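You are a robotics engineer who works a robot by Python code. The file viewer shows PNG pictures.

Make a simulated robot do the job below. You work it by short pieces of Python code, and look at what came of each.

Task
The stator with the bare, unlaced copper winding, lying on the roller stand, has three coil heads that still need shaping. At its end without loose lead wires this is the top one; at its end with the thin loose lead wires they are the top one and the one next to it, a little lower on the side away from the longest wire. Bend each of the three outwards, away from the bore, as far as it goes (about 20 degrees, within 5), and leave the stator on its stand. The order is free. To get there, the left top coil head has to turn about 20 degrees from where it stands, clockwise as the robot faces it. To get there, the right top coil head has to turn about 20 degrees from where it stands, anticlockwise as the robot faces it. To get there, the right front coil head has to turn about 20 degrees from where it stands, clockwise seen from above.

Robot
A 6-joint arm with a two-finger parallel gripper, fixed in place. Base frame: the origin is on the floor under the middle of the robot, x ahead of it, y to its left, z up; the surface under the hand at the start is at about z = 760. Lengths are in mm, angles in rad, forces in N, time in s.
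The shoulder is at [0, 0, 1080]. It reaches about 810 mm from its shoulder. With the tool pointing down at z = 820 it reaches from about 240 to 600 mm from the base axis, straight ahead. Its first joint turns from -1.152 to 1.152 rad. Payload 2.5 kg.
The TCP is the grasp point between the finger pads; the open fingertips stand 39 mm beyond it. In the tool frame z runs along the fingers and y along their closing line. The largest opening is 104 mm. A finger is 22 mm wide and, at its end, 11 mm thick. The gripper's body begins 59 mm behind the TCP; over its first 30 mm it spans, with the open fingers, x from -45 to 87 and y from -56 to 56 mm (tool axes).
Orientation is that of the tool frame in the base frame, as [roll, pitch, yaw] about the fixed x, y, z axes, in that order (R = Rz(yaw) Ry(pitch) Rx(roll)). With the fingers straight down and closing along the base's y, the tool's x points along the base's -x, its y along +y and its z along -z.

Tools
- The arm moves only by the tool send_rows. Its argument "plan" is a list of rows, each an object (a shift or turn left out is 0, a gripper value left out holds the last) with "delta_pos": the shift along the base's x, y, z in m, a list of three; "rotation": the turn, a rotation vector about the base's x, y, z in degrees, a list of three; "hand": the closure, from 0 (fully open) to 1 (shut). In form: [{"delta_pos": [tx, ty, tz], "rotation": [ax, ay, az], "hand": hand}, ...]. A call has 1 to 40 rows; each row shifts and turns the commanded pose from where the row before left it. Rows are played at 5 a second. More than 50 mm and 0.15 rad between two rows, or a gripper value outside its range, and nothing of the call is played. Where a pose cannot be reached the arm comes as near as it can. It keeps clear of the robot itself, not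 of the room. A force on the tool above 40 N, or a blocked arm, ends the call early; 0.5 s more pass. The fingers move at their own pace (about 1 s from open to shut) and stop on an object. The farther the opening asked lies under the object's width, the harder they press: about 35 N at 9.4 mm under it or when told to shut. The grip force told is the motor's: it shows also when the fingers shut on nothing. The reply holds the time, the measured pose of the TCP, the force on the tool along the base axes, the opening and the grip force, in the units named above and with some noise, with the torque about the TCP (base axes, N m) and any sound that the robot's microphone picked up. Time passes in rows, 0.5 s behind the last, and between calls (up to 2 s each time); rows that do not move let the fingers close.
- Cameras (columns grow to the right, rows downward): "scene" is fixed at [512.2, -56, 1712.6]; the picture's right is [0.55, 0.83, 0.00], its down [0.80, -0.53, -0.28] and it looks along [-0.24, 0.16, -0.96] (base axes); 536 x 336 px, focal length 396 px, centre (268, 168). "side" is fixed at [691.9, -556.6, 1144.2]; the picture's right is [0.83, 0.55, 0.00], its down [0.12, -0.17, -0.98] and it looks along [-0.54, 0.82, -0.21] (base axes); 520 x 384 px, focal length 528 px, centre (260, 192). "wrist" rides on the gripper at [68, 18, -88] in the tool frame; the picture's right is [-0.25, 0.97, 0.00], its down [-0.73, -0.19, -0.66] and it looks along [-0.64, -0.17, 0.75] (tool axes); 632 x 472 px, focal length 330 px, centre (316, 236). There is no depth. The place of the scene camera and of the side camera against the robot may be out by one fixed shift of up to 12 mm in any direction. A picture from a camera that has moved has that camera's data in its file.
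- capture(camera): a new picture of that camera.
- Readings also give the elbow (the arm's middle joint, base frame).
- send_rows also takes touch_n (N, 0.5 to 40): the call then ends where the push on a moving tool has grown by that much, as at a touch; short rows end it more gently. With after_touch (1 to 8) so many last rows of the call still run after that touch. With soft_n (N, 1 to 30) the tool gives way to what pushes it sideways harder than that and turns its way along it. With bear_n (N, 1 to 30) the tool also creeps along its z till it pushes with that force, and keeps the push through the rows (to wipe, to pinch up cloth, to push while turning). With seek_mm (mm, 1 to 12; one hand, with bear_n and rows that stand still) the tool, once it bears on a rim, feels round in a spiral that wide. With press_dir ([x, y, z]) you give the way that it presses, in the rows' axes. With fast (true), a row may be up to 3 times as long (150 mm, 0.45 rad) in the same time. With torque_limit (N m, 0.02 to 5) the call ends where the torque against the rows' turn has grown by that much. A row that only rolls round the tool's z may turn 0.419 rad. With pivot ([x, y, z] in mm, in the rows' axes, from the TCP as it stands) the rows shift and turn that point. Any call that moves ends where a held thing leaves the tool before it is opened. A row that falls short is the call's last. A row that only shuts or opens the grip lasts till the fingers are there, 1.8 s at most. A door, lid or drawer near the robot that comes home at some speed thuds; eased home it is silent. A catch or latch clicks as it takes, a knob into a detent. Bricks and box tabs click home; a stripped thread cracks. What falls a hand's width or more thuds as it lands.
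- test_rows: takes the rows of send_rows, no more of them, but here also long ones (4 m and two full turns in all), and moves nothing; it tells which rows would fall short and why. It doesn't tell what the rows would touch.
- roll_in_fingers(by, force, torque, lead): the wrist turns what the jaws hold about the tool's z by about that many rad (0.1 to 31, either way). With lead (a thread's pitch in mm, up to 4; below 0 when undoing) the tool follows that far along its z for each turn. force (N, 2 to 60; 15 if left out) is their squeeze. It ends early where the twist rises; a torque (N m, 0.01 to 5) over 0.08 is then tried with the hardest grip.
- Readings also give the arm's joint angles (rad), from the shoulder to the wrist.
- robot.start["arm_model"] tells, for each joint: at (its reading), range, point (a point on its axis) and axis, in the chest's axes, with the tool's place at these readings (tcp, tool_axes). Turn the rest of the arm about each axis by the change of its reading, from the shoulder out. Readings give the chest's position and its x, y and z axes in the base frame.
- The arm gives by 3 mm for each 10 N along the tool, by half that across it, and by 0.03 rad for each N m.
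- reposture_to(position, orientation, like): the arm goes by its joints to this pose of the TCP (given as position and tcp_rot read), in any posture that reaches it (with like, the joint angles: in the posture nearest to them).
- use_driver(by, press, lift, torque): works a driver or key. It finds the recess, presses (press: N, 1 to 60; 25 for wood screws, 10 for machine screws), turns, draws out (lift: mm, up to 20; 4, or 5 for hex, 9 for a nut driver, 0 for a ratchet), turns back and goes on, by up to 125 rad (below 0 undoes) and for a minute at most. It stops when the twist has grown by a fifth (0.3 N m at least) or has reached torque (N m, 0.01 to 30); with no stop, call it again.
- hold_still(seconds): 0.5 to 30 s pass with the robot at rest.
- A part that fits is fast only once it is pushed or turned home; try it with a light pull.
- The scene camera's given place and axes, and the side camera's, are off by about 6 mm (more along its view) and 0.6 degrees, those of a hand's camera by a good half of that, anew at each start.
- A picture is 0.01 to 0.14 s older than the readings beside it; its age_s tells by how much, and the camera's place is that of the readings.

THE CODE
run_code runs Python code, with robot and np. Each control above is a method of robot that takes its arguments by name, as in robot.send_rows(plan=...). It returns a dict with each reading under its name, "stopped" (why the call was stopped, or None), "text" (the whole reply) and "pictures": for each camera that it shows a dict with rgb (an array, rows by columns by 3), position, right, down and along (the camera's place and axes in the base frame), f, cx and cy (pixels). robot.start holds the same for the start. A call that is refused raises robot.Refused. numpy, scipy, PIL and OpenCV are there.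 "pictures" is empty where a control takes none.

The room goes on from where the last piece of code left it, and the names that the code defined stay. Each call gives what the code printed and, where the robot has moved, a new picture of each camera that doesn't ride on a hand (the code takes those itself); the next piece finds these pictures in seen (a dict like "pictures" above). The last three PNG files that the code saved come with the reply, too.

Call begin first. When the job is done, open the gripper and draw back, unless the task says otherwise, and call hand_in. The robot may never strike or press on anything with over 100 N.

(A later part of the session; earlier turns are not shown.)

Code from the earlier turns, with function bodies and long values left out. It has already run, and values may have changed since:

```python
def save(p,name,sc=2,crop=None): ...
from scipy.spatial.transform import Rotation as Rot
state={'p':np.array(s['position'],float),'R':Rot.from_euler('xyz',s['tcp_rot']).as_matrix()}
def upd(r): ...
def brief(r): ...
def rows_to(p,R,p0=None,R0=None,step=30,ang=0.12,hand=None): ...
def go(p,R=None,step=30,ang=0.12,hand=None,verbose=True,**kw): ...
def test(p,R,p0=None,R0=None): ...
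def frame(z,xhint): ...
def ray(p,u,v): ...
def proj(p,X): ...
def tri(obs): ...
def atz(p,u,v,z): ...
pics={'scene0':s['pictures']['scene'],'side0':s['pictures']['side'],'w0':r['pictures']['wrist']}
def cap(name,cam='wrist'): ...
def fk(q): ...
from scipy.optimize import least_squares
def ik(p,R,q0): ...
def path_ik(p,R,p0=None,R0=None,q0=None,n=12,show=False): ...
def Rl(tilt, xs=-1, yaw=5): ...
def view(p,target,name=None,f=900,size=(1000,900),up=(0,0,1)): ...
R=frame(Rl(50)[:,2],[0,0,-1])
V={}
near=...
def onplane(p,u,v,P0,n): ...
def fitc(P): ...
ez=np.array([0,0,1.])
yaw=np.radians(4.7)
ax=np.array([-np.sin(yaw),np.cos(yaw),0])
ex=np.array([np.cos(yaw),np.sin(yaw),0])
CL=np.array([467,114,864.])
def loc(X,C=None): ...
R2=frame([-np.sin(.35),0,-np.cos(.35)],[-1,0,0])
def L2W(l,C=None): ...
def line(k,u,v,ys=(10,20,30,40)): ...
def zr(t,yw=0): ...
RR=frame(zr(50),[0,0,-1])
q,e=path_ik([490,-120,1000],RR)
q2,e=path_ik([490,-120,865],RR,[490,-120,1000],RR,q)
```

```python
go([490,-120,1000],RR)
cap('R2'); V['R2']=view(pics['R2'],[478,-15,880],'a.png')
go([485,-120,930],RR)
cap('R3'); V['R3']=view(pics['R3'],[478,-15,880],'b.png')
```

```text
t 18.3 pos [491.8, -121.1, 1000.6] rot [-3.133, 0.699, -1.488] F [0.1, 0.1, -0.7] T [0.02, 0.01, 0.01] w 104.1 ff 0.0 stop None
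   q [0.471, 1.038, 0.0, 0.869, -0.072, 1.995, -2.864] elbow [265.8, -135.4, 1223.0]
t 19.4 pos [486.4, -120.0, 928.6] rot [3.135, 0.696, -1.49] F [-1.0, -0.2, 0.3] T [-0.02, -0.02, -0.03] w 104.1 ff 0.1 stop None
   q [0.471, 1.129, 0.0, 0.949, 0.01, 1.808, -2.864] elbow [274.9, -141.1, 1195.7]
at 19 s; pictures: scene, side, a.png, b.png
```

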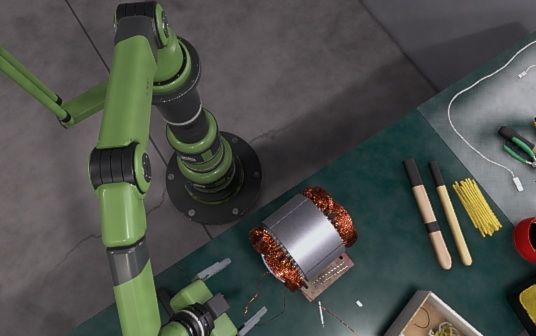

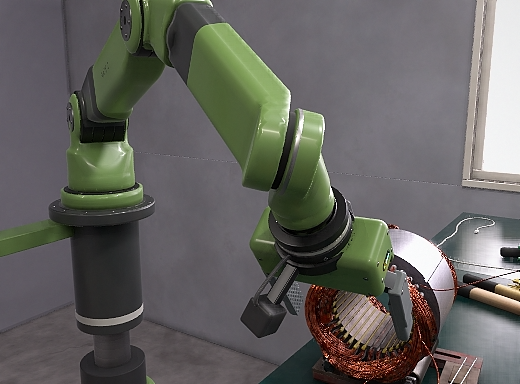

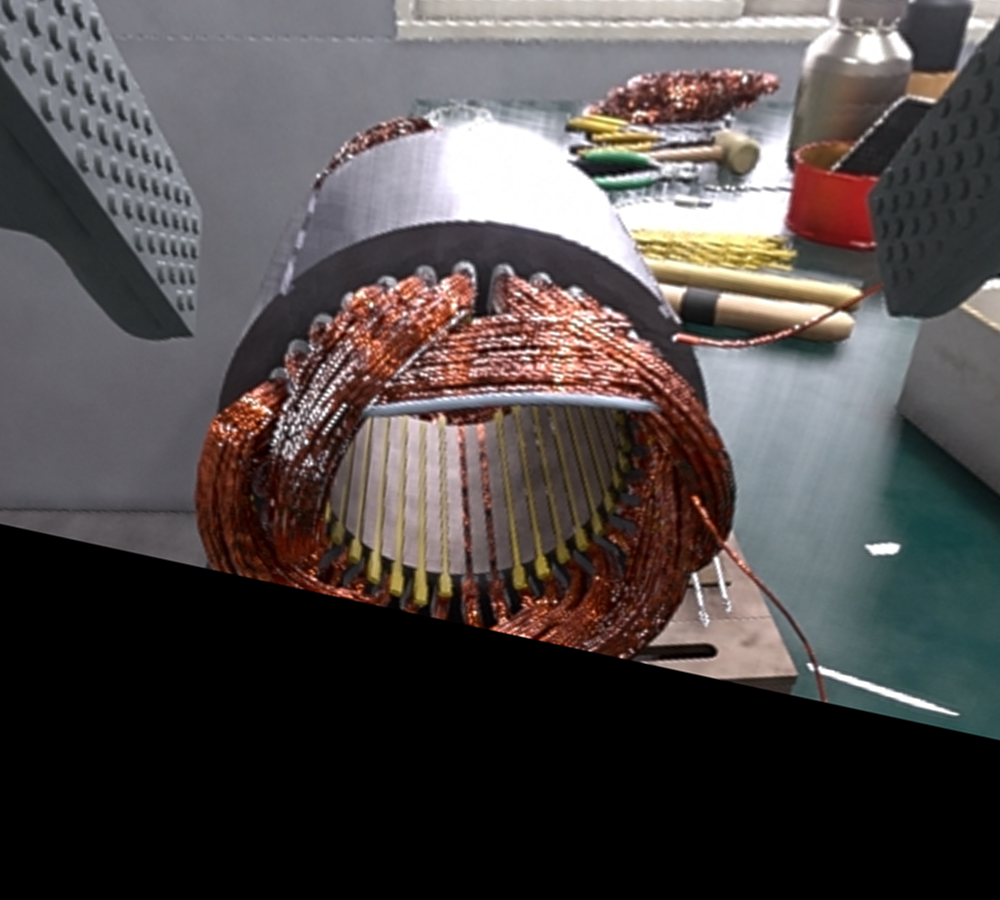

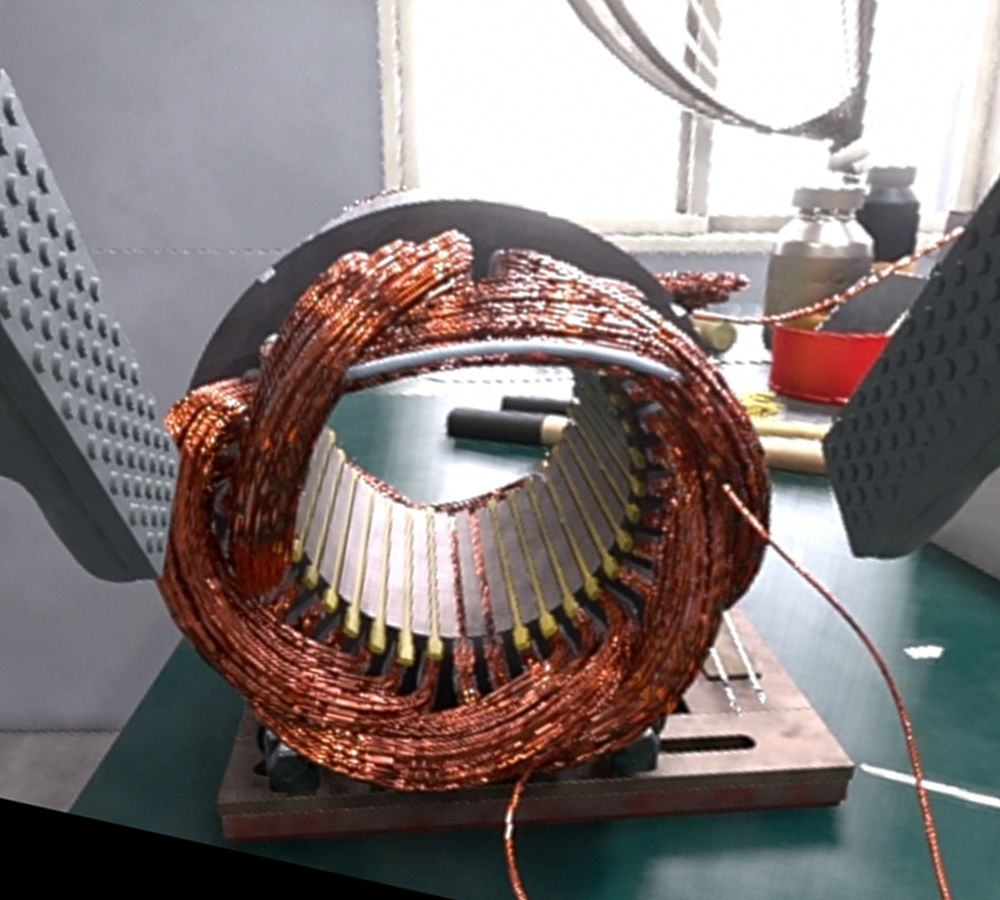

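```python
a,b,c=V['R2'],V['R3'],V['R5']
print('wedge',tri([(a,445,592),(b,435,652)]),tri([(a,520,583),(b,521,643)]))
print('wire root',tri([(a,694,497),(b,726,487)]))
print('sleeve ends',tri([(a,368,411),(b,345,375)]),tri([(a,657,407),(b,678,375)]))
def epi(p,u,v,q,ts):
    o,d=ray(p,u,v)
    for t in ts: 
        X=o+d*t; print(np.round(X),np.round(proj(q,X)[0]))
epi(b,880,660,c,range(150,240,10))
epi(b,930,830,c,range(150,240,10))
```

```text
wedge (array([459.49742733,  -4.80270801, 816.20176703]), [0.1, 0.1]) (array([4.84340820e+02, 4.69157866e-01, 8.15911683e+02]), [0.2, 0.2])
wire root (array([531.07601439, -31.60055138, 876.23275594]), [0.0, 0.0])
sleeve ends (array([444.07549446, -33.94853779, 903.91270513]), [0.7, 0.7]) (array([518.92046538, -27.99137693, 902.38693398]), [0.1, 0.1])
[ 535. -112.  879.] [833. 269.]
[ 538. -104.  874.] [800. 262.]
[542. -96. 869.] [769. 256.]
[546. -88. 864.] [738. 251.]
[550. -80. 859.] [709. 245.]
[554. -72. 855.] [682. 240.]
[558. -64. 850.] [655. 235.]
[561. -57. 845.] [629. 230.]
[565. -49. 840.] [604. 225.]
[ 538. -127.  861.] [862. 278.]
[ 542. -120.  855.] [832. 273.]
[ 546. -113.  849.] [804. 268.]
[ 550. -106.  843.] [778. 263.]
[554. -99. 836.] [752. 258.]
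[558. -92. 830.] [728. 253.]
[562. -85. 824.] [704. 249.]
[566. -79. 818.] [682. 245.]
[570. -72. 812.] [660. 241.]
at 19 s; pictures: none, as the robot has not moved
```

```python
go([474,-125,872],RR)
cap('R4'); V['R4']=view(pics['R4'],[478,-15,870],'a.png')
print(V['R4']['position'])
```

```text
t 20.2 pos [472.8, -127.7, 871.7] rot [-3.134, 0.7, -1.49] F [0.4, -0.5, 0.0] T [-0.02, -0.06, -0.01] w 104.1 ff 0.1 stop None
   q [0.496, 1.204, 0.0, 1.014, 0.087, 1.656, -2.896] elbow [282.1, -150.3, 1175.6]
[ 464.3 -236.6  894.2]
at 20 s; pictures: scene, side, a.png
```

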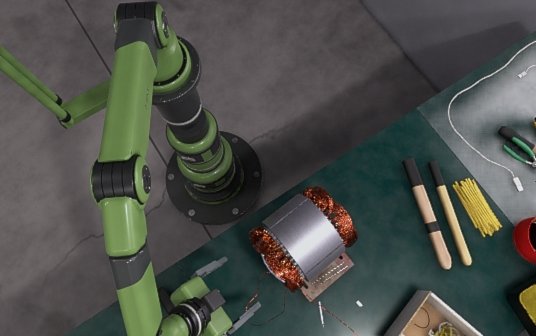

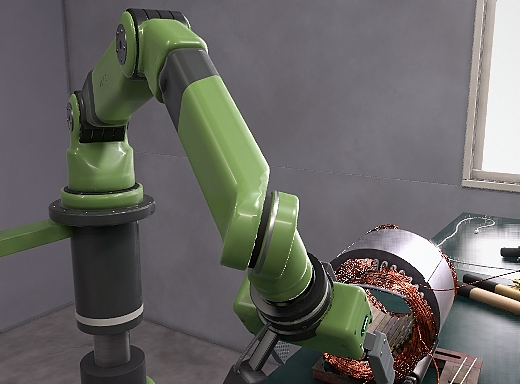

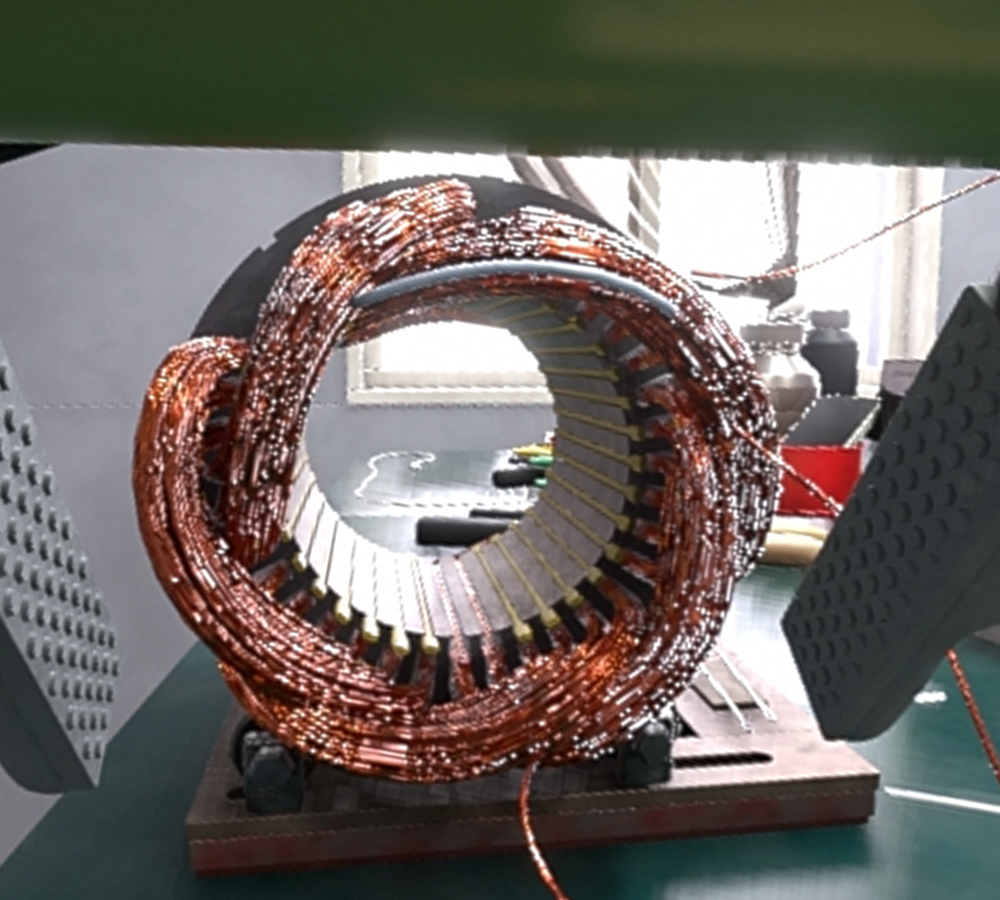

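```python
d=V['R4']
print(tri([(a,445,592),(b,435,652),(d,430,648)]),tri([(a,520,583),(b,521,643),(d,523,635)]))
nearR=[(299,566),(319,592),(342,616),(369,637),(400,648),(430,648),(523,635),(551,620),(574,599),(594,575),(613,553),(624,523),(632,493),(636,462),(635,432),(628,403),(618,375),(600,349),(575,323)]
P0=CL-ax*113
P=np.array([onplane(d,u,v,P0,ax) for u,v in nearR]); cc,rr=fitc(np.column_stack([(P-P0)@ex,P[:,2]])); print(P0+ex*cc[0]+ez*(cc[1]-P0[2]),rr)
CR=P0+ex*cc[0]+ez*(cc[1]-P0[2])
def lineR(k,u,v,ys=(10,20,30,40)):
    out=[]
    for y in ys:
        l=loc(onplane(V[k],u,v,CR-ax*y,ax),CR); out.append((float(l[0]),float(-l[1]),float(l[2]),'r%.1f th%.0f'%(np.hypot(l[0],l[2]),np.degrees(np.arctan2(l[2],l[0])))))
    print(k,(u,v),out)
print('top'); lineR('R4',500,297);lineR('R3',500,364);lineR('R2',500,407)
lineR('R4',510,265);lineR('R3',500,347);lineR('R2',500,400)
lineR('R4',500,220);lineR('R3',490,285);lineR('R2',490,318)
print('front'); lineR('R4',340,335);lineR('R4',315,390);lineR('R4',297,450);lineR('R4',285,520);lineR('R4',245,370);lineR('R4',230,450);lineR('R4',285,270)
lineR('R3',320,420);lineR('R3',300,490);lineR('R2',345,450)
for u,v in [(585,450),(570,440),(470,440),(385,440),(585,620),(570,560),(500,620),(560,720)]:
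    print((u,v),[loc(atz(V['R5'],u,v,z),CR).tolist() for z in (875,890,905,920,935)])
```

```text
(array([459.71258487,  -5.18014424, 816.46410556]), [0.3, 0.1, 0.4]) (array([484.47964661,  -3.0546083 , 818.58580563]), [0.3, 0.7, 0.5])
[4.67212632e+02 6.36224218e-01 8.63667430e+02] 49.623465339102054
top
R4 (500, 297) [(10.4, 10.0, 44.2, 'r45.4 th77'), (9.0, 20.0, 43.6, 'r44.5 th78'), (7.5, 30.0, 43.0, 'r43.6 th80'), (6.1, 40.0, 42.4, 'r42.8 th82')]
R3 (500, 364) [(10.0, 10.0, 36.9, 'r38.2 th75'), (9.2, 20.0, 39.2, 'r40.3 th77'), (8.3, 30.0, 41.5, 'r42.3 th79'), (7.4, 40.0, 43.8, 'r44.4 th80')]
R2 (500, 407) [(9.9, 10.0, 26.8, 'r28.6 th70'), (9.2, 20.0, 32.7, 'r34.0 th74'), (8.6, 30.0, 38.6, 'r39.5 th77'), (8.0, 40.0, 44.5, 'r45.2 th80')]
R4 (510, 265) [(12.9, 10.0, 52.2, 'r53.8 th76'), (11.4, 20.0, 51.2, 'r52.5 th77'), (9.8, 30.0, 50.2, 'r51.1 th79'), (8.3, 40.0, 49.3, 'r50.0 th80')]
R3 (500, 347) [(10.0, 10.0, 41.2, 'r42.4 th76'), (9.2, 20.0, 43.3, 'r44.3 th78'), (8.3, 30.0, 45.4, 'r46.2 th80'), (7.4, 40.0, 47.5, 'r48.1 th81')]
R2 (500, 400) [(9.9, 10.0, 29.1, 'r30.7 th71'), (9.2, 20.0, 34.9, 'r36.1 th75'), (8.6, 30.0, 40.7, 'r41.6 th78'), (8.0, 40.0, 46.5, 'r47.2 th80')]
R4 (500, 220) [(10.4, 10.0, 63.1, 'r64.0 th81'), (9.0, 20.0, 61.7, 'r62.4 th82'), (7.5, 30.0, 60.2, 'r60.7 th83'), (6.1, 40.0, 58.8, 'r59.1 th84')]
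R3 (490, 285) [(7.6, 10.0, 56.6, 'r57.1 th82'), (6.8, 20.0, 58.0, 'r58.4 th83'), (6.1, 30.0, 59.4, 'r59.7 th84'), (5.3, 40.0, 60.8, 'r61.0 th85')]
R2 (490, 318) [(7.2, 10.0, 54.6, 'r55.1 th82'), (6.7, 20.0, 59.3, 'r59.7 th84'), (6.2, 30.0, 63.9, 'r64.2 th84'), (5.6, 40.0, 68.6, 'r68.8 th85')]
front
R4 (340, 335) [(-29.3, 10.0, 34.7, 'r45.4 th130'), (-29.0, 20.0, 34.5, 'r45.1 th130'), (-28.7, 30.0, 34.3, 'r44.7 th130'), (-28.4, 40.0, 34.1, 'r44.4 th130')]
R4 (315, 390) [(-35.6, 10.0, 21.2, 'r41.4 th149'), (-35.0, 20.0, 21.6, 'r41.1 th148'), (-34.5, 30.0, 22.0, 'r40.9 th147'), (-33.9, 40.0, 22.4, 'r40.6 th147')]
R4 (297, 450) [(-40.3, 10.0, 6.4, 'r40.8 th171'), (-39.5, 20.0, 7.5, 'r40.2 th169'), (-38.7, 30.0, 8.5, 'r39.6 th168'), (-37.9, 40.0, 9.6, 'r39.1 th166')]
R4 (285, 520) [(-43.7, 10.0, -11.1, 'r45.1 th-166'), (-42.7, 20.0, -9.2, 'r43.7 th-168'), (-41.8, 30.0, -7.4, 'r42.4 th-170'), (-40.8, 40.0, -5.5, 'r41.2 th-172')]
R4 (245, 370) [(-52.2, 10.0, 26.2, 'r58.4 th153'), (-50.9, 20.0, 26.4, 'r57.3 th153'), (-49.6, 30.0, 26.5, 'r56.2 th152'), (-48.3, 40.0, 26.7, 'r55.2 th151')]
R4 (230, 450) [(-56.4, 10.0, 6.7, 'r56.8 th173'), (-54.9, 20.0, 7.7, 'r55.4 th172'), (-53.4, 30.0, 8.8, 'r54.1 th171'), (-51.9, 40.0, 9.8, 'r52.8 th169')]
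R4 (285, 270) [(-42.1, 10.0, 50.2, 'r65.5 th130'), (-41.2, 20.0, 49.3, 'r64.2 th130'), (-40.4, 30.0, 48.5, 'r63.1 th130'), (-39.5, 40.0, 47.6, 'r61.9 th130')]
R3 (320, 420) [(-35.4, 10.0, 23.4, 'r42.4 th147'), (-34.2, 20.0, 26.3, 'r43.1 th142'), (-33.0, 30.0, 29.2, 'r44.1 th138'), (-31.8, 40.0, 32.1, 'r45.2 th135')]
R3 (300, 490) [(-41.6, 10.0, 4.8, 'r41.9 th173'), (-40.2, 20.0, 8.6, 'r41.1 th168'), (-38.7, 30.0, 12.3, 'r40.6 th162'), (-37.2, 40.0, 16.1, 'r40.5 th157')]
R2 (345, 450) [(-35.3, 10.0, 14.0, 'r38.0 th158'), (-33.9, 20.0, 20.5, 'r39.6 th149'), (-32.5, 30.0, 27.0, 'r42.3 th140'), (-31.1, 40.0, 33.5, 'r45.7 th133')]
(585, 450) [[11.3, -40.5, 11.3], [9.0, -39.4, 26.3], [6.8, -38.3, 41.3], [4.5, -37.2, 56.3], [2.2, -36.1, 71.3]]
(570, 440) [[14.6, -36.4, 11.3], [12.2, -35.6, 26.3], [9.7, -34.7, 41.3], [7.2, -33.9, 56.3], [4.8, -33.0, 71.3]]
(470, 440) [[17.2, -7.4, 11.3], [14.6, -8.2, 26.3], [12.0, -9.1, 41.3], [9.3, -9.9, 56.3], [6.7, -10.7, 71.3]]
(385, 440) [[19.4, 17.5, 11.3], [16.6, 15.2, 26.3], [13.9, 12.9, 41.3], [11.2, 10.6, 56.3], [8.4, 8.4, 71.3]]
(585, 620) [[-37.0, -35.8, 11.3], [-36.5, -35.0, 26.3], [-35.9, -34.2, 41.3], [-35.4, -33.4, 56.3], [-34.9, -32.6, 71.3]]
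(570, 560) [[-19.9, -33.2, 11.3], [-20.4, -32.5, 26.3], [-20.8, -31.9, 41.3], [-21.3, -31.2, 56.3], [-21.8, -30.5, 71.3]]
(500, 620) [[-35.1, -11.9, 11.3], [-34.6, -12.5, 26.3], [-34.2, -13.1, 41.3], [-33.8, -13.6, 56.3], [-33.4, -14.2, 71.3]]
(560, 720) [[-63.6, -26.3, 11.3], [-61.5, -26.0, 26.3], [-59.4, -25.8, 41.3], [-57.4, -25.5, 56.3], [-55.3, -25.2, 71.3]]
at 20 s; pictures: none, as the robot has not moved
```

```python
camP=np.array([68,18,-88.])
def raw2(k): 
    p=pics[k]; return {**p,'f':p['f']*2,'cx':p['cx']*2,'cy':p['cy']*2}
V['L1']=raw2('L1'); V['w0']=raw2('w0')
obs={
'chip':[('L1',820,391),('L5',528,95),('R5',262,109),('R2',882,549),('R3',922,652),('R4',930,697),('w0',557,443)],
'stickA':[('L3',66,620),('L2',136,501),('L5',729,122),('R5',474,118),('R2',957,714),('L1',594,419)],
'stickB':[('L3',159,645),('L2',219,532),('L5',686,216),('R2',808,667),('R3',862,768),('R4',886,790)],
'wL1':[('L4',447,650),('L3',453,637),('L2',463,581)],
'wL2':[('L4',543,653),('L3',541,640),('L2',537,583)],
'wR1':[('R2',445,592),('R3',435,652),('R4',430,648)],
'wR2':[('R2',520,583),('R3',521,643),('R4',523,635)],
'grvL':[('L5',612,674),('L1',522,45),('w0',385,277)],
'grvR':[('R5',385,682),('R3',267,274),('R4',266,243),('R2',287,287),('L1',372,66),('w0',232,335)],
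'cuffL':[('L5',578,412),('L2',475,272),('L1',578,256)],
'cuffR':[('R5',388,415),('R2',502,272)],
}
def corr(p,raw,x):
    Rc=np.column_stack([raw['right'],raw['down'],raw['along']])
    dR=Rc@Rot.from_rotvec(x[3:6]).as_matrix()@Rc.T
    return {**p,'position':p['position']+Rc@x[:3],'right':dR@p['right'],'down':dR@p['down'],'along':dR@p['along']}
names=list(obs)
X0=np.array([tri([(V[k],u,v) for k,u,v in obs[n]])[0] for n in names])
def res(z):
    x=z[:6];X=z[6:].reshape(-1,3);out=[]
    for n,P in zip(names,X):
        for k,u,v in obs[n]:
            c=corr(V[k],pics[k],x); out+=list((proj(c,P)[0]-[u,v])/c['f']/0.004)
    return np.r_[out,x[:3]/3,x[3:]/0.006]
z0=np.r_[np.zeros(6),X0.ravel()]
print(np.sqrt(np.mean(res(z0)**2)))
o=least_squares(res,z0,loss='soft_l1'); print(np.sqrt(np.mean(o.fun**2)),np.round(o.x[:3],2),np.round(np.degrees(o.x[3:6]),2))
HE=o.x[:6]
for n,P in zip(names,o.x[6:].reshape(-1,3)): print(n,np.round(P,1),tri([(corr(V[k],pics[k],HE),u,v) for k,u,v in obs[n]])[1])
```

```text
5.107959108126226
5.256604097535873 [-2.53  1.49  3.26] [-0.   -0.23 -0.06]
chip [655.6  92.7 759.9] [0.4, 0.9, 1.4, 1.2, 1.6, 1.7, 0.3]
stickA [650.1  -2.3 759.8] [25.7, 23.8, 14.9, 8.4, 17.8, 73.5]
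stickB [602.   20.6 760. ] [0.2, 0.6, 0.4, 0.9, 1.0, 1.5]
wL1 [479.5 111.8 816.9] [0.4, 0.6, 0.4]
wL2 [454.1 110.5 815.5] [0.5, 0.4, 0.1]
wR1 [463.9  -2.1 816.8] [0.2, 0.1, 0.3]
wR2 [ 4.886e+02 -3.000e-01  8.191e+02] [0.4, 0.7, 0.4]
grvL [414.  103.1 923.1] [1.0, 1.2, 1.9]
grvR [422.5   6.2 922.2] [0.5, 0.7, 0.3, 0.5, 2.1, 3.2]
cuffL [473.8 111.3 928.6] [0.4, 0.4, 0.5]
cuffR [482.9   5.8 927.1] [0.6, 0.6]
at 20 s; pictures: none, as the robot has not moved
```

```python
RAW=dict(pics)
for k in list(V): V[k]=corr(V[k],RAW[k],HE)
for k in list(pics):
    if k not in('scene0','side0'): pics[k]=corr(RAW[k],RAW[k],HE)
def cap(name,cam='wrist'):
    p=robot.capture(camera=cam)['pictures'][cam]; RAW[name]=p
    pics[name]=corr(p,p,HE) if cam=='wrist' else p; return pics[name]
P0=np.array([479.5,111.8,816.9])
P=np.array([onplane(V['L4'],u,v,P0,ax) for u,v in near]); cc,rr=fitc(np.column_stack([(P-P0)@ex,P[:,2]])); CLw=P0+ex*cc[0]+ez*(cc[1]-P0[2]); print(CLw,rr)
P0=np.array([488.6,0.5,819.])
P=np.array([onplane(V['R4'],u,v,P0,ax) for u,v in nearR]); cc,rr=fitc(np.column_stack([(P-P0)@ex,P[:,2]])); CRw=P0+ex*cc[0]+ez*(cc[1]-P0[2]); print(CRw,rr)
dd=CLw-CRw; print(np.degrees(np.arctan2(-dd[0],dd[1])))
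# core faces from groove ends
M=(CLw+CRw)/2
print((np.array([414,103.1,923.1])-M)@ax,(np.array([422.5,6.2,922.2])-M)@ax, M)
```

```text
[462.99251134 110.44283738 864.05694963] 49.74572301601817
[471.17088419  -0.93293416 864.57766043] 48.646387345182355
4.199717271591846
52.531917840641185 -44.7387222653819 [467.08169776  54.75495161 864.31730503]
at 20 s; pictures: none, as the robot has not moved
```

```python
MID=np.array([466.8,58.6,864.3]); FL=MID+ax*48.6; FR=MID-ax*48.6
def sec(k,u,v,end,ys=(20,30,40,50)):
    F,o=(FL,ax) if end=='L' else (FR,-ax); out=[]
    for y in ys:
        l=onplane(V[k],u,v,F+o*y,ax)-F; x,z=l@ex,l[2]
        out.append('a%d:(%.1f,%.1f r%.1f th%.0f)'%(y,x,z,np.hypot(x,z),np.degrees(np.arctan2(z,x))%360))
    print(k,(u,v),' '.join(out))
for t in [('L4',495,285),('L3',500,365),('L2',500,413),('L4',495,208),('L3',500,278),('L4',440,285),('L4',380,300),('L4',600,305)]: sec(*t,'L')
print([np.round([(atz(V['L5'],u,v,916)-FL)@ex,(atz(V['L5'],u,v,916)-FL)@ax],1) for u,v in [(398,430),(400,380),(405,520),(497,445)]])
for t in [('R4',500,297),('R3',500,364),('R2',500,407),('R4',500,220),('R3',490,285),('R4',340,335),('R4',315,390),('R4',297,450),('R4',285,520),('R4',245,370),('R3',320,420),('R3',300,490)]: sec(*t,'R')
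print([np.round([(atz(V['R5'],u,v,z)-FR)@ex,-(atz(V['R5'],u,v,z)-FR)@ax],1) for u,v,z in [(585,450,912),(578,380,912),(470,440,920),(585,620,890),(500,620,895)]])
```

```text
L4 (495, 285) a20:(6.3,45.0 r45.5 th82) a30:(7.1,44.0 r44.6 th81) a40:(8.0,43.0 r43.8 th79) a50:(8.9,42.1 r43.0 th78)
L3 (500, 365) a20:(4.9,38.1 r38.4 th83) a30:(5.9,40.6 r41.0 th82) a40:(7.0,43.0 r43.6 th81) a50:(8.0,45.5 r46.2 th80)
L2 (500, 413) a20:(4.8,28.7 r29.1 th80) a30:(5.1,34.7 r35.1 th82) a40:(5.5,40.8 r41.1 th82) a50:(5.8,46.8 r47.1 th83)
L4 (495, 208) a20:(6.3,62.8 r63.1 th84) a30:(7.2,61.0 r61.4 th83) a40:(8.0,59.2 r59.7 th82) a50:(8.9,57.3 r58.0 th81)
L3 (500, 278) a20:(5.0,59.1 r59.3 th85) a30:(6.0,60.6 r60.9 th84) a40:(7.0,62.1 r62.5 th84) a50:(8.0,63.6 r64.1 th83)
L4 (440, 285) a20:(19.2,44.9 r48.8 th67) a30:(19.5,43.9 r48.0 th66) a40:(19.7,42.9 r47.2 th65) a50:(20.0,41.9 r46.5 th64)
L4 (380, 300) a20:(33.2,41.3 r53.0 th51) a30:(32.8,40.5 r52.1 th51) a40:(32.4,39.7 r51.2 th51) a50:(32.0,38.8 r50.3 th50)
L4 (600, 305) a20:(-18.9,40.6 r44.8 th115) a30:(-16.8,39.8 r43.2 th113) a40:(-14.8,39.0 r41.7 th111) a50:(-12.7,38.2 r40.3 th108)
[array([12. , 45.4]), array([24.4, 44.1]), array([-9.9, 45.2]), array([ 6.9, 21.5])]
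R4 (500, 297) a20:(9.7,43.7 r44.8 th78) a30:(8.2,43.1 r43.9 th79) a40:(6.7,42.5 r43.1 th81) a50:(5.2,41.9 r42.3 th83)
R3 (500, 364) a20:(9.6,37.4 r38.6 th76) a30:(8.6,39.7 r40.6 th78) a40:(7.7,42.0 r42.7 th80) a50:(6.8,44.2 r44.8 th81)
R2 (500, 407) a20:(9.6,28.5 r30.1 th71) a30:(8.9,34.5 r35.6 th75) a40:(8.2,40.4 r41.2 th78) a50:(7.6,46.3 r47.0 th81)
R4 (500, 220) a20:(9.6,62.3 r63.1 th81) a30:(8.1,60.9 r61.4 th82) a40:(6.7,59.5 r59.8 th84) a50:(5.2,58.0 r58.3 th85)
R3 (490, 285) a20:(7.1,56.8 r57.2 th83) a30:(6.3,58.2 r58.5 th84) a40:(5.5,59.6 r59.8 th85) a50:(4.7,61.0 r61.1 th86)
R4 (340, 335) a20:(-29.4,34.3 r45.2 th131) a30:(-29.2,34.1 r44.9 th131) a40:(-28.9,33.9 r44.5 th130) a50:(-28.6,33.7 r44.2 th130)
R4 (315, 390) a20:(-35.6,21.0 r41.4 th149) a30:(-35.1,21.4 r41.1 th149) a40:(-34.5,21.9 r40.9 th148) a50:(-34.0,22.3 r40.6 th147)
R4 (297, 450) a20:(-40.2,6.5 r40.7 th171) a30:(-39.5,7.5 r40.2 th169) a40:(-38.7,8.6 r39.7 th167) a50:(-37.9,9.7 r39.2 th166)
R4 (285, 520) a20:(-43.5,-10.7 r44.8 th194) a30:(-42.6,-8.9 r43.5 th192) a40:(-41.7,-7.0 r42.3 th190) a50:(-40.8,-5.2 r41.1 th187)
R4 (245, 370) a20:(-51.9,25.9 r58.0 th154) a30:(-50.7,26.1 r57.0 th153) a40:(-49.4,26.3 r55.9 th152) a50:(-48.1,26.5 r54.9 th151)
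R3 (320, 420) a20:(-35.1,24.1 r42.6 th146) a30:(-34.0,27.0 r43.4 th142) a40:(-32.8,29.9 r44.4 th138) a50:(-31.7,32.8 r45.6 th134)
R3 (300, 490) a20:(-41.2,5.8 r41.6 th172) a30:(-39.8,9.5 r40.9 th167) a40:(-38.3,13.3 r40.6 th161) a50:(-36.9,17.0 r40.7 th155)
[array([ 2.3, 51.2]), array([20.1, 51.1]), array([ 5.9, 23.5]), array([-39.5,  48.5]), array([-37.5,  26.3])]
at 20 s; pictures: none, as the robot has not moved
```

```python
def basis(end,th):
    F,eo=(FL,ax) if end=='L' else (FR,-ax)
    er=np.cos(np.radians(th))*ex+np.sin(np.radians(th))*ez
    return F,eo,er
def pose(end,th,t,a,r):
    F,eo,er=basis(end,th); t=np.radians(t)
    z=-eo*np.cos(t)-er*np.sin(t); x=er*np.cos(t)-eo*np.sin(t)
    return F+eo*a+er*r-39*z-11*x, frame(z,x)
def tipc(end,th,r=None):
    F,eo,er=basis(end,th); T=state['p']+state['R']@np.array([11,0,39.])-F
    return T@eo,T@er,T@np.cross(eo,er)
pA,RA=pose('R',160,20,90,25)
print(pA)
p1=np.array([474,-135,950.])
q,e=path_ik(p1,RR); print(np.round(q,2),e)
q,e=path_ik(pA+[0,0,50],RA,p1,RR,q,show=True)
pB,RB=pose('R',160,20,30,50); q,e=path_ik(pB,RB,pA+[0,0,50],RA,q); print(np.round(q,2),e,np.round(fk(q)[2]))
pC,RC=pose('R',90,20,30,50); q,e=path_ik(pC,RC,pA,RA,q); print(np.round(q,2),e,np.round(fk(q)[2]))
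for a_,r_ in [(30,50),(30,28),(70,28)]:
    pD,RD=pose('L',90,20,a_,r_); q,e=ik(pD,RD,[-.67,1.4,0,.6,-1.9,2.4,-1.7]); print(np.round(q,2),e,np.round(fk(q)[2][5]))
```

```text
[ 455.242884   -121.96437478  873.87730509]
[ 0.51  1.08  0.    0.99 -0.02  1.85 -2.9 ] 1.9318881638138106e-09
[ 0.51  1.14  0.    0.89 -0.07  1.99 -2.8 ] 0.0
[ 0.52  1.2   0.    0.81 -0.11  2.13 -2.71] 0.0
[ 0.54  1.26  0.    0.74 -0.15  2.26 -2.62] 0.0
[ 0.55  1.31  0.    0.69 -0.16  2.37 -2.52] 0.0
[ 0.56  1.35  0.    0.66 -0.16  2.45 -2.41] 0.0
[ 0.58  1.37  0.    0.67 -0.13  2.48 -2.29] 0.0
[ 0.59  1.38  0.    0.71 -0.07  2.48 -2.15] 0.0
[ 0.61  1.38  0.    0.77  0.01  2.45 -1.99] 0.0
[ 0.63  1.37  0.    0.86  0.11  2.39 -1.83] 0.0
[ 0.64  1.35  0.    0.95  0.2   2.32 -1.68] 0.0
[ 0.66  1.33  0.    1.05  0.31  2.24 -1.52] 0.0
[ 0.67  1.3   0.    1.15  0.41  2.16 -1.37] 0.0
[ 0.61  1.3   0.    1.42  0.55  1.96 -1.49] 4.0132298481126667e-10 [[   0.    0.  965.]
 [   0.    0. 1080.]
 [  78.  -55. 1107.]
 [ 266. -187. 1142.]
 [ 315. -222. 1075.]
 [ 376. -265.  907.]
 [ 392. -203.  899.]]
[ 0.48  1.32  0.    0.92  0.18  2.18 -0.02] 5.277185229104482e-09 [[   0.    0.  965.]
 [   0.    0. 1080.]
 [  85.  -44. 1105.]
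 [ 290. -150. 1135.]
 [ 365. -189. 1103.]
 [ 493. -255.  989.]
 [ 488. -195.  967.]]
[-0.7   1.42  0.    0.68 -1.83  2.39 -1.73] 1.6987721541011684e-12 [441. 372. 989.]
[-0.7   1.48  0.    0.62 -1.83  2.38 -1.72] 3.597043959996523e-14 [441. 372. 967.]
[-0.76  1.67  0.    0.18 -2.15  2.73 -2.18] 0.0452059022544445 [429. 409. 970.]
at 20 s; pictures: none, as the robot has not moved
```

```python
go([470,-135,960],RR)
r=robot.send_rows(plan=[{'hand':1.0}]); upd(r); brief(r)
TH=158
pA,RA=pose('R',TH,20,80,26)
test(pA+[0,0,60],RA)
go(pA+[0,0,60],RA)
go(pA,RA,step=15)
print(tipc('R',TH))
save(cap('t'),'a.png',2)
```

```text
t 21.2 pos [469.6, -132.6, 964.0] rot [3.138, 0.695, -1.493] F [0.1, -0.4, 0.5] T [0.0, -0.01, -0.04] w 104.1 ff 0.1 stop None
   q [0.504, 1.037, 0.0, 1.012, -0.03, 1.859, -2.897] elbow [261.2, -143.4, 1224.0]
t 22.3 pos [469.6, -132.7, 963.4] rot [3.138, 0.695, -1.491] F [-0.5, -0.1, -0.5] T [0.01, 0.01, 0.03] w 0.0 ff 18.8 stop None
   q [0.504, 1.038, 0.0, 1.014, -0.03, 1.859, -2.897] elbow [261.2, -143.4, 1224.0]
every row is in reach
t 26.6 pos [454.8, -111.3, 932.7] rot [1.7, -0.357, 2.85] F [0.2, 0.1, -0.7] T [-0.01, -0.01, -0.03] w 0.0 ff 34.8 stop None
   q [0.656, 1.262, 0.0, 1.22, 0.433, 2.129, -1.34] elbow [254.9, -196.5, 1155.9]
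t 27.7 pos [451.4, -112.9, 874.0] rot [1.71, -0.357, 2.85] F [0.3, 0.4, 0.5] T [-0.02, 0.01, 0.04] w 0.0 ff 34.2 stop None
   q [0.661, 1.414, 0.0, 1.108, 0.435, 2.101, -1.361] elbow [261.9, -204.6, 1104.2]
(np.float64(80.65126099529724), np.float64(27.892877909971112), np.float64(2.1300788593675426))
at 28 s; pictures: scene, side, a.png
```

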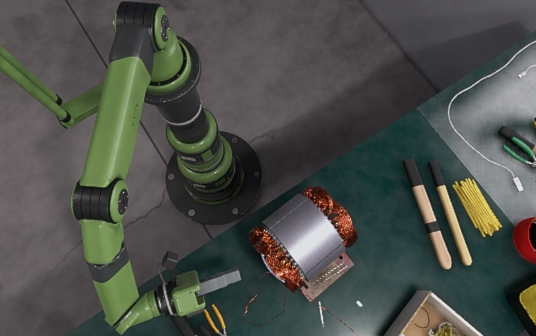

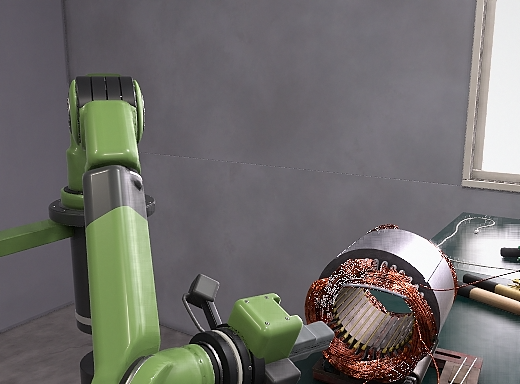

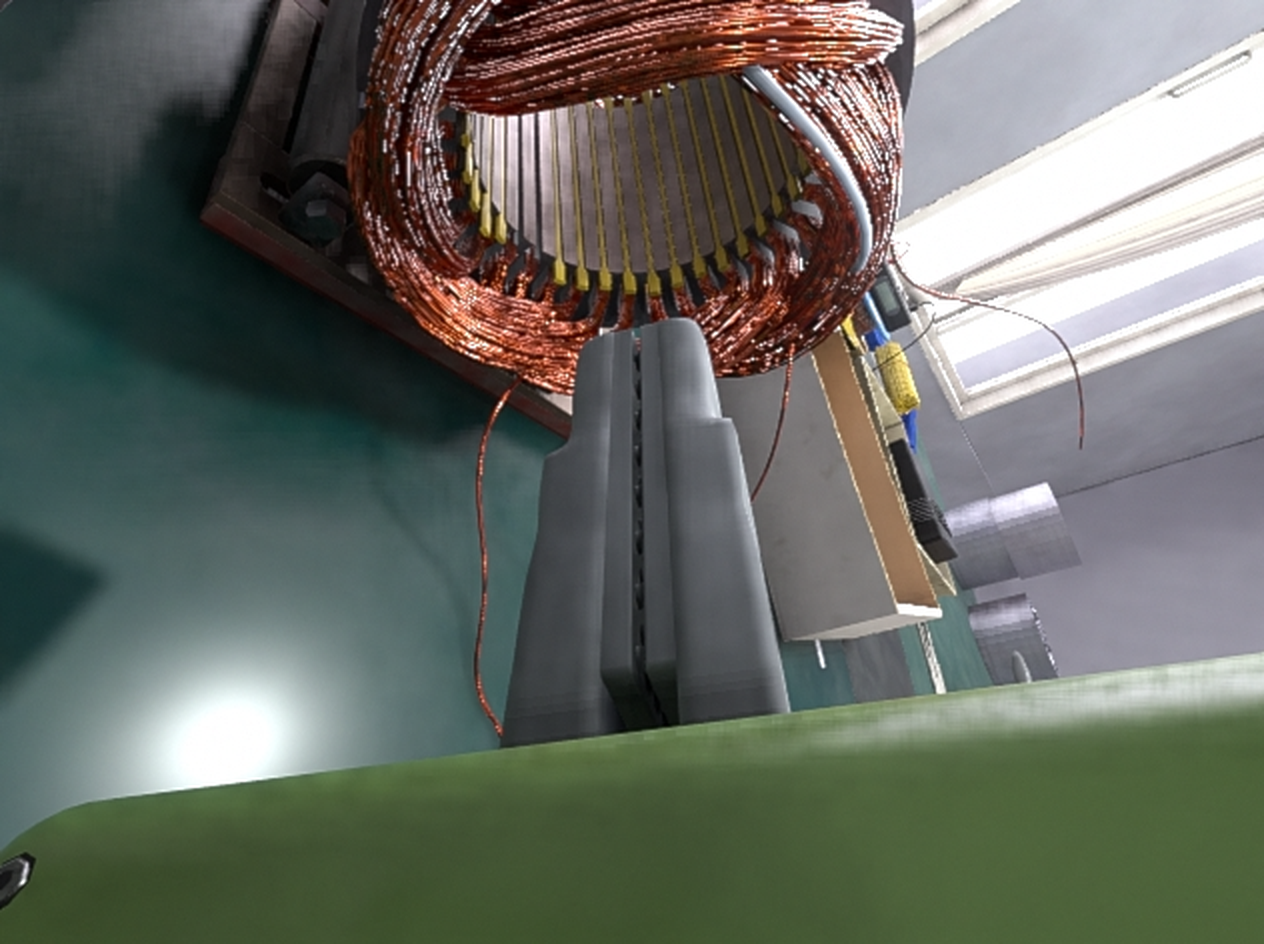

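```python
pics['F0']=pics['t']; pics['side1']=seen['side']; pics['scene1']=seen['scene']
def mv(end,th,da,dr,n=1,still=3,**kw):
    F,eo,er=basis(end,th); d=(eo*da+er*dr)/n/1000
    rows=[{'delta_pos':list(map(float,d))} for _ in range(n)]+[{} for _ in range(still)]
    r=robot.send_rows(plan=rows,**kw); upd(r)
    f=np.array(r['wrist_force']); a_,r_,t_=tipc(end,th)
    print('a %.1f r %.1f t %.1f | Fa %.1f Fr %.1f Ft %.1f | T'%(a_,r_,t_,f@eo,f@er,f@np.cross(eo,er)),r['ft_torque'],r['stopped'])
    return r
r=mv('R',TH,-25,-4,5,touch_n=4)
r=mv('R',TH,-25,0,8,touch_n=4)
print(r['text'])
save(cap('t'),'a.png',2)
save(cap('s','side'),'b.png',4,(270,200,520,384))
```

```text
a 54.3 r 23.8 t -0.1 | Fa -0.7 Fr -0.7 Ft 0.0 | T [0.01, 0.01, -0.01] None
a 29.0 r 21.8 t -1.4 | Fa -0.2 Fr 1.3 Ft -0.5 | T [-0.02, 0.01, 0.01] None
t: 31.9
position: [454.1, -60.9, 875.0]
tcp_rot: [1.71, -0.361, 2.85]
wrist_force: [-1.0, 0.1, 0.9]
mean force: [-0.09, 0.25, 0.14]
ft_torque: [-0.02, 0.01, 0.01]
width: 0.0
finger_force: 34.3
joint angles: [0.578, 1.346, 0.0, 1.297, 0.571, 1.969, -1.386]
elbow: [275.2, -179.9, 1126.9]
joints allow a turn about the tool's z of: [4.363, -1.571]
chest position: [-1.1, 0.9, 1079.6]
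chest axes: [[1.0, 0.0, 0.0], [0.0, 1.0, 0.0], [0.0, 0.0, 1.0]]
at 32 s; pictures: scene, side, a.png, b.png
```

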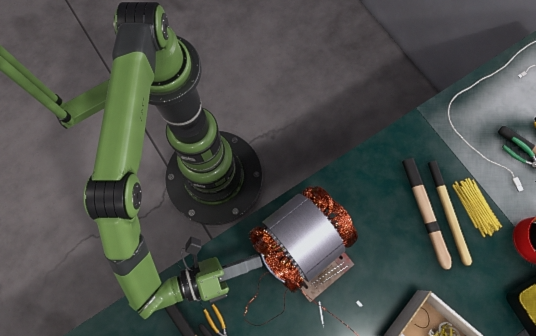

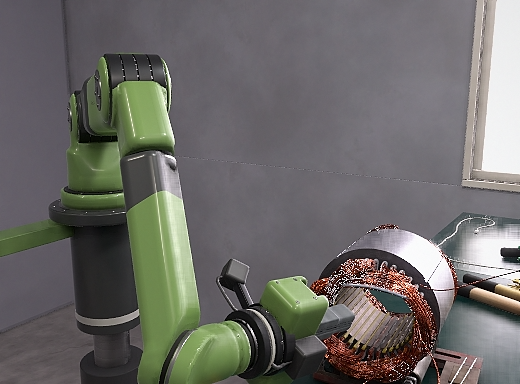

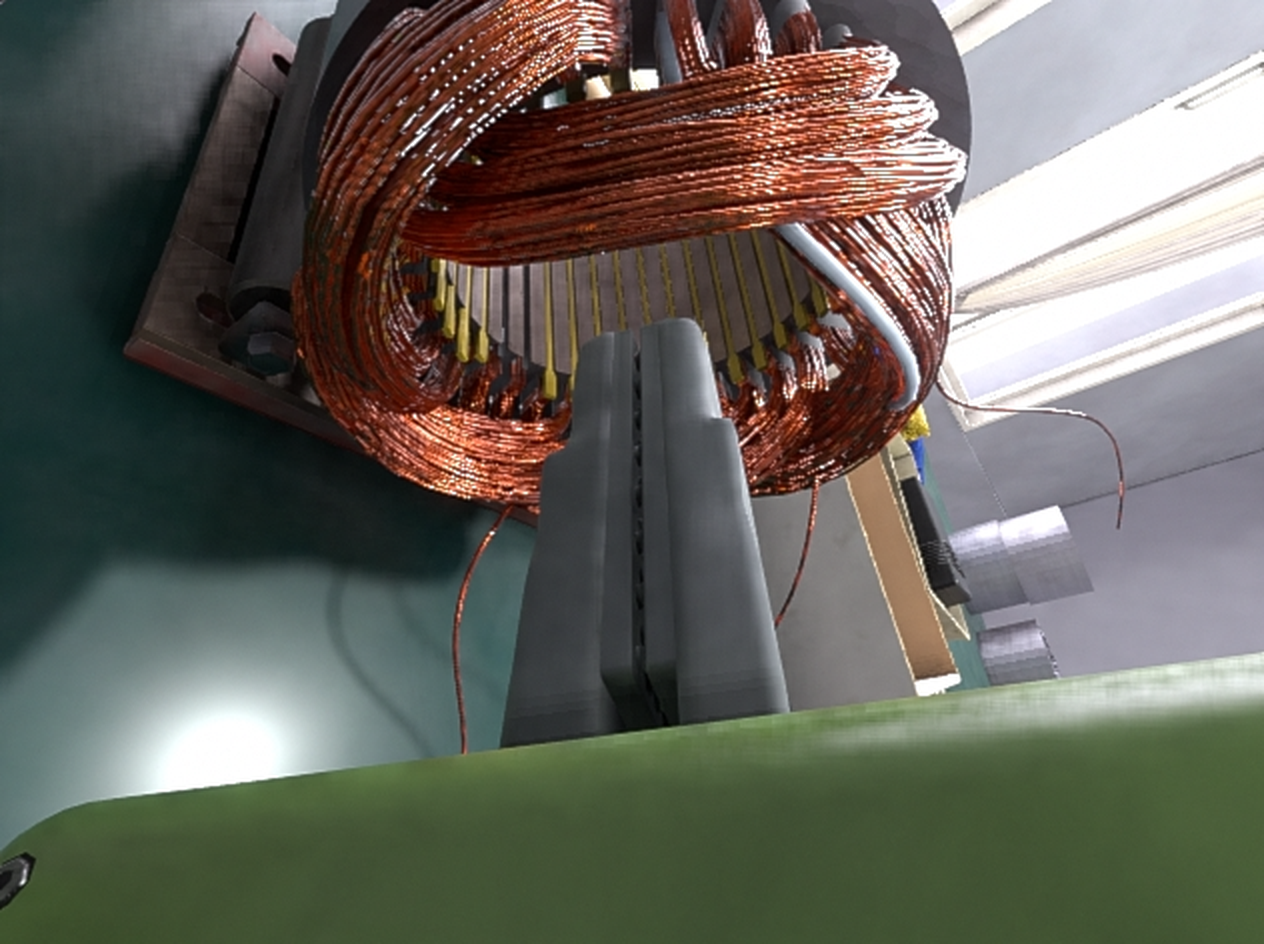

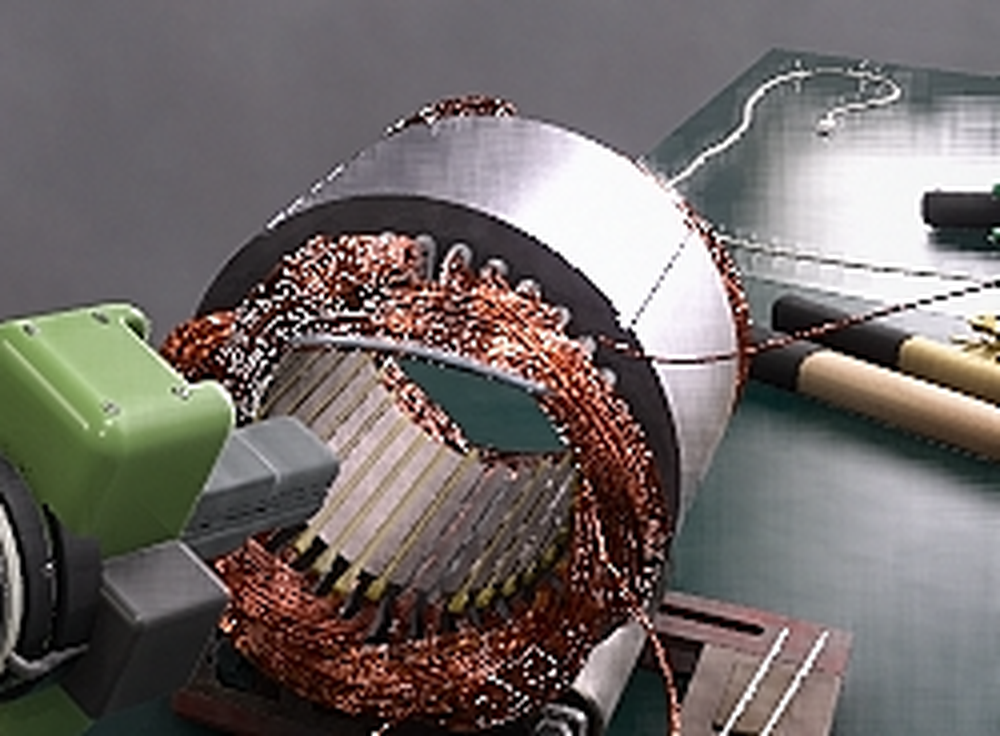

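```python
pics['F1']=pics['t']; V['F1']=raw2('F1'); V['F0']=raw2('F0')
for l in ([11,0,39],[11,11,39],[11,-11,39],[8,0,39],[11,0,0],[11,0,20]):
    print(l,np.round(proj(V['F1'],state['p']+state['R']@np.array(l,float))[0]))
sec('F1',640,247,'R'); sec('F0',640,92,'R'); sec('F1',640,326,'R');sec('F1',640,90,'R')
print(tri([(V['F1'],790,228),(V['F0'],752,70),(V['R4'],355,301),(V['R3'],345,375)]))
print(np.round(proj(V['F1'],[FR-ax*10+49*basis('R',t)[2] for t in (278,290,300,20)])))
```

```text
[11, 0, 39] [637. 271.]
[11, 11, 39] [691. 258.]
[11, -11, 39] [584. 284.]
[8, 0, 39] [640. 285.]
[11, 0, 0] [637. 378.]
[11, 0, 20] [637. 317.]
F1 (640, 247) a20:(-17.2,9.5 r19.6 th151) a30:(-25.0,14.0 r28.7 th151) a40:(-32.9,18.5 r37.7 th151) a50:(-40.7,22.9 r46.8 th151)
F0 (640, 92) a20:(-22.2,14.8 r26.7 th146) a30:(-27.6,17.5 r32.7 th148) a40:(-32.9,20.2 r38.6 th148) a50:(-38.3,22.9 r44.6 th149)
F1 (640, 326) a20:(2.7,-4.6 r5.3 th300) a30:(-7.0,1.2 r7.1 th170) a40:(-16.7,7.0 r18.1 th157) a50:(-26.4,12.7 r29.3 th154)
F1 (640, 90) a20:(-44.3,28.7 r52.8 th147) a30:(-49.6,31.4 r58.7 th148) a40:(-55.0,34.1 r64.7 th148) a50:(-60.4,36.9 r70.7 th149)
(array([448.88939014, -38.12455003, 905.92495216]), [0.2, 0.5, 0.7, 0.4])
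[[521. 376.]
 [550. 388.]
 [577. 395.]
 [787. 344.]]
at 32 s; pictures: none, as the robot has not moved
```

```python
Rt=state['R']; pt=state['p']
def toolray(u,v):
    o,d=ray(V['F1'],u,v); return Rt.T@(o-pt),Rt.T@d
print(toolray(640,326))
def aty(u,v,y):
    o,d=toolray(u,v); return np.round(o+d*(y-o[1])/d[1],1)
def atx(u,v,x):
    o,d=toolray(u,v); return np.round(o+d*(x-o[0])/d[0],1)
print('open right pad',aty(908,215,52),aty(907,315,52),aty(1113,450,52),aty(1073,565,52))
print('open left pad',aty(393,342,-52),aty(438,410,-52),aty(262,600,-52),aty(340,678,-52))
print('closed',[atx(u,v,11) for u,v in [(640,326),(585,340),(697,320),(725,420),(548,455),(640,675)]])
sdp=pics['s']
for l in ([11,11,39],[-11,11,39],[-11,-11,39],[11,11,20],[-11,11,20],[-11,-11,20],[0,0,0]):
    print(l,np.round((proj(sdp,pt+Rt@np.array(l,float))[0]-[270,200])*4),np.round(proj(seen['scene'],pt+Rt@np.array(l,float))[0]))
save(seen['scene'],'a.png',8,(180,210,310,310))
```

```text
(array([ 66.35753128,  13.84375708, -87.22761071]), array([-0.46826214, -0.11285156,  0.87635329]))
open right pad [ 9.5 52.  37.5] [-11.6  52.   37.3] [ 10.3  52.  -32.6] [-10.5  52.  -31.3]
open left pad [ 11.4 -52.   33. ] [ -8.5 -52.   35.6] [ 10.2 -52.  -32.4] [ -9.3 -52.  -32.5]
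closed [array([11. ,  0.5, 16.4]), array([11. , -9.5, 15.9]), array([11. , 10.4, 13.9]), array([ 11. ,  12.2, -14.9]), array([ 11. , -13.3, -14.7]), array([ 11. ,   0.1, -52.1])]
[11, 11, 39] [301. 424.] [268. 251.]
[-11, 11, 39] [355. 472.] [271. 261.]
[-11, -11, 39] [324. 532.] [268. 259.]
[11, 11, 20] [260. 435.] [259. 254.]
[-11, 11, 20] [314. 484.] [262. 264.]
[-11, -11, 20] [284. 545.] [260. 262.]
[0, 0, 0] [227. 503.] [251. 261.]
at 32 s; pictures: a.png
```

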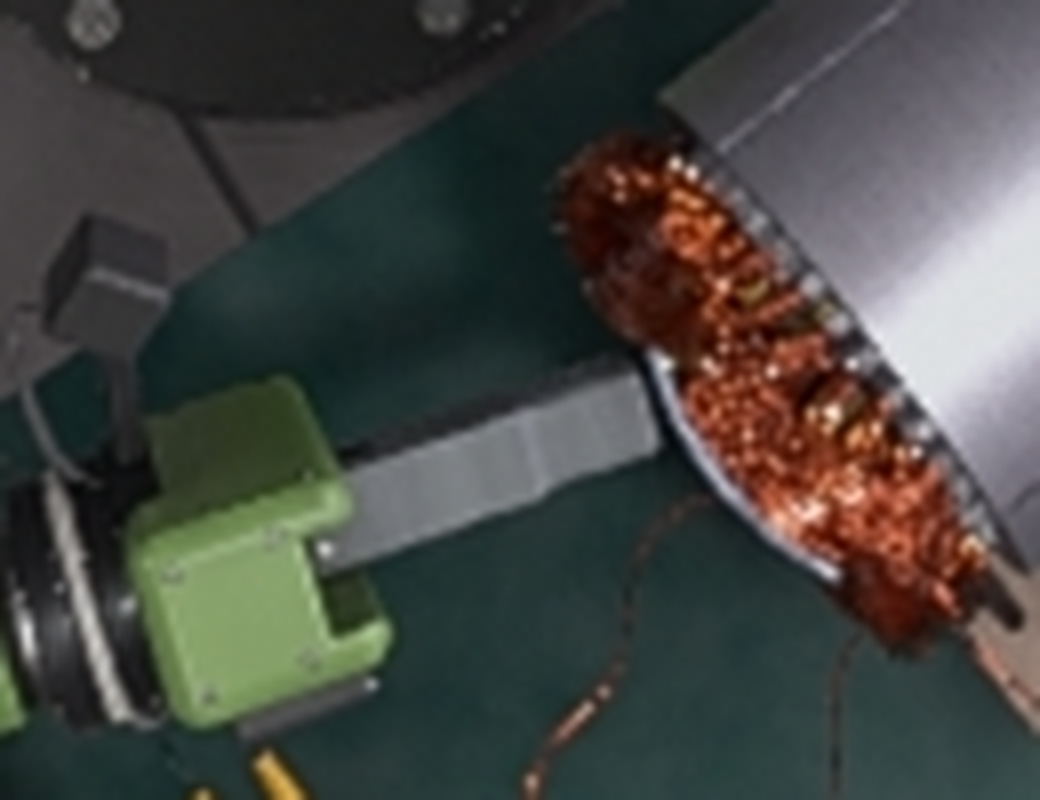

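```python
TZ=18.5
def pose(end,th,t,a,r):
    F,eo,er=basis(end,th); t=np.radians(t)
    z=-eo*np.cos(t)-er*np.sin(t); x=er*np.cos(t)-eo*np.sin(t)
    return F+eo*a+er*r-TZ*z-11*x, frame(z,x)
def tipc(end,th,r=None):
    F,eo,er=basis(end,th); T=state['p']+state['R']@np.array([11,0,TZ])-F
    return T@eo,T@er,T@np.cross(eo,er)
import re
def meanF(r):
    if 'mean force' in r: return np.array(r['mean force'])
    return np.array(r['wrist_force'])
LOG=[]
def mv(end,th,da,dr,n=1,still=3,**kw):
    F,eo,er=basis(end,th); d=(eo*da+er*dr)/n/1000
    rows=[{'delta_pos':list(map(float,d))} for _ in range(n)]+[{} for _ in range(still)]
    r=robot.send_rows(plan=rows,**kw); upd(r)
    f=meanF(r); a_,r_,t_=tipc(end,th)
    extra=[l for l in r['text'].split('\n') if 'sound' in l.lower() or 'hear' in l.lower()]
    print('a %.1f r %.1f t %.1f | Fa %.1f Fr %.1f Ft %.1f | T'%(a_,r_,t_,f@eo,f@er,f@np.cross(eo,er)),r['ft_torque'],r['stopped'],extra or '')
    LOG.append((end,th,a_,r_,f@eo,f@er)); state['Fr']=f@er
    return r
print(tipc('R',TH))
r=mv('R',TH,-20,-4,7,touch_n=4)
cap('F2')
r=mv('R',TH,0,16,16,touch_n=3)
r=mv('R',TH,0,0,1)
save(cap('F3'),'a.png',2)
```

```text
(np.float64(48.31340734557277), np.float64(28.844367651069327), np.float64(-1.4867773815761631))
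a 30.2 r 27.6 t -0.7 | Fa -0.2 Fr -0.2 Ft -0.0 | T [0.01, 0.0, -0.03] None 
a 28.6 r 36.5 t -0.3 | Fa 0.3 Fr -1.0 Ft -0.1 | T [0.02, 0.02, 0.02] stopped in row 13: the force on the tool changed by as much as was asked; the commanded pose now lies on the row's line, as far along as the tool got 
a 28.6 r 36.5 t -0.3 | Fa -0.0 Fr -0.1 Ft 0.1 | T [0.01, -0.01, 0.01] None
at 38 s; pictures: scene, side, a.png
```

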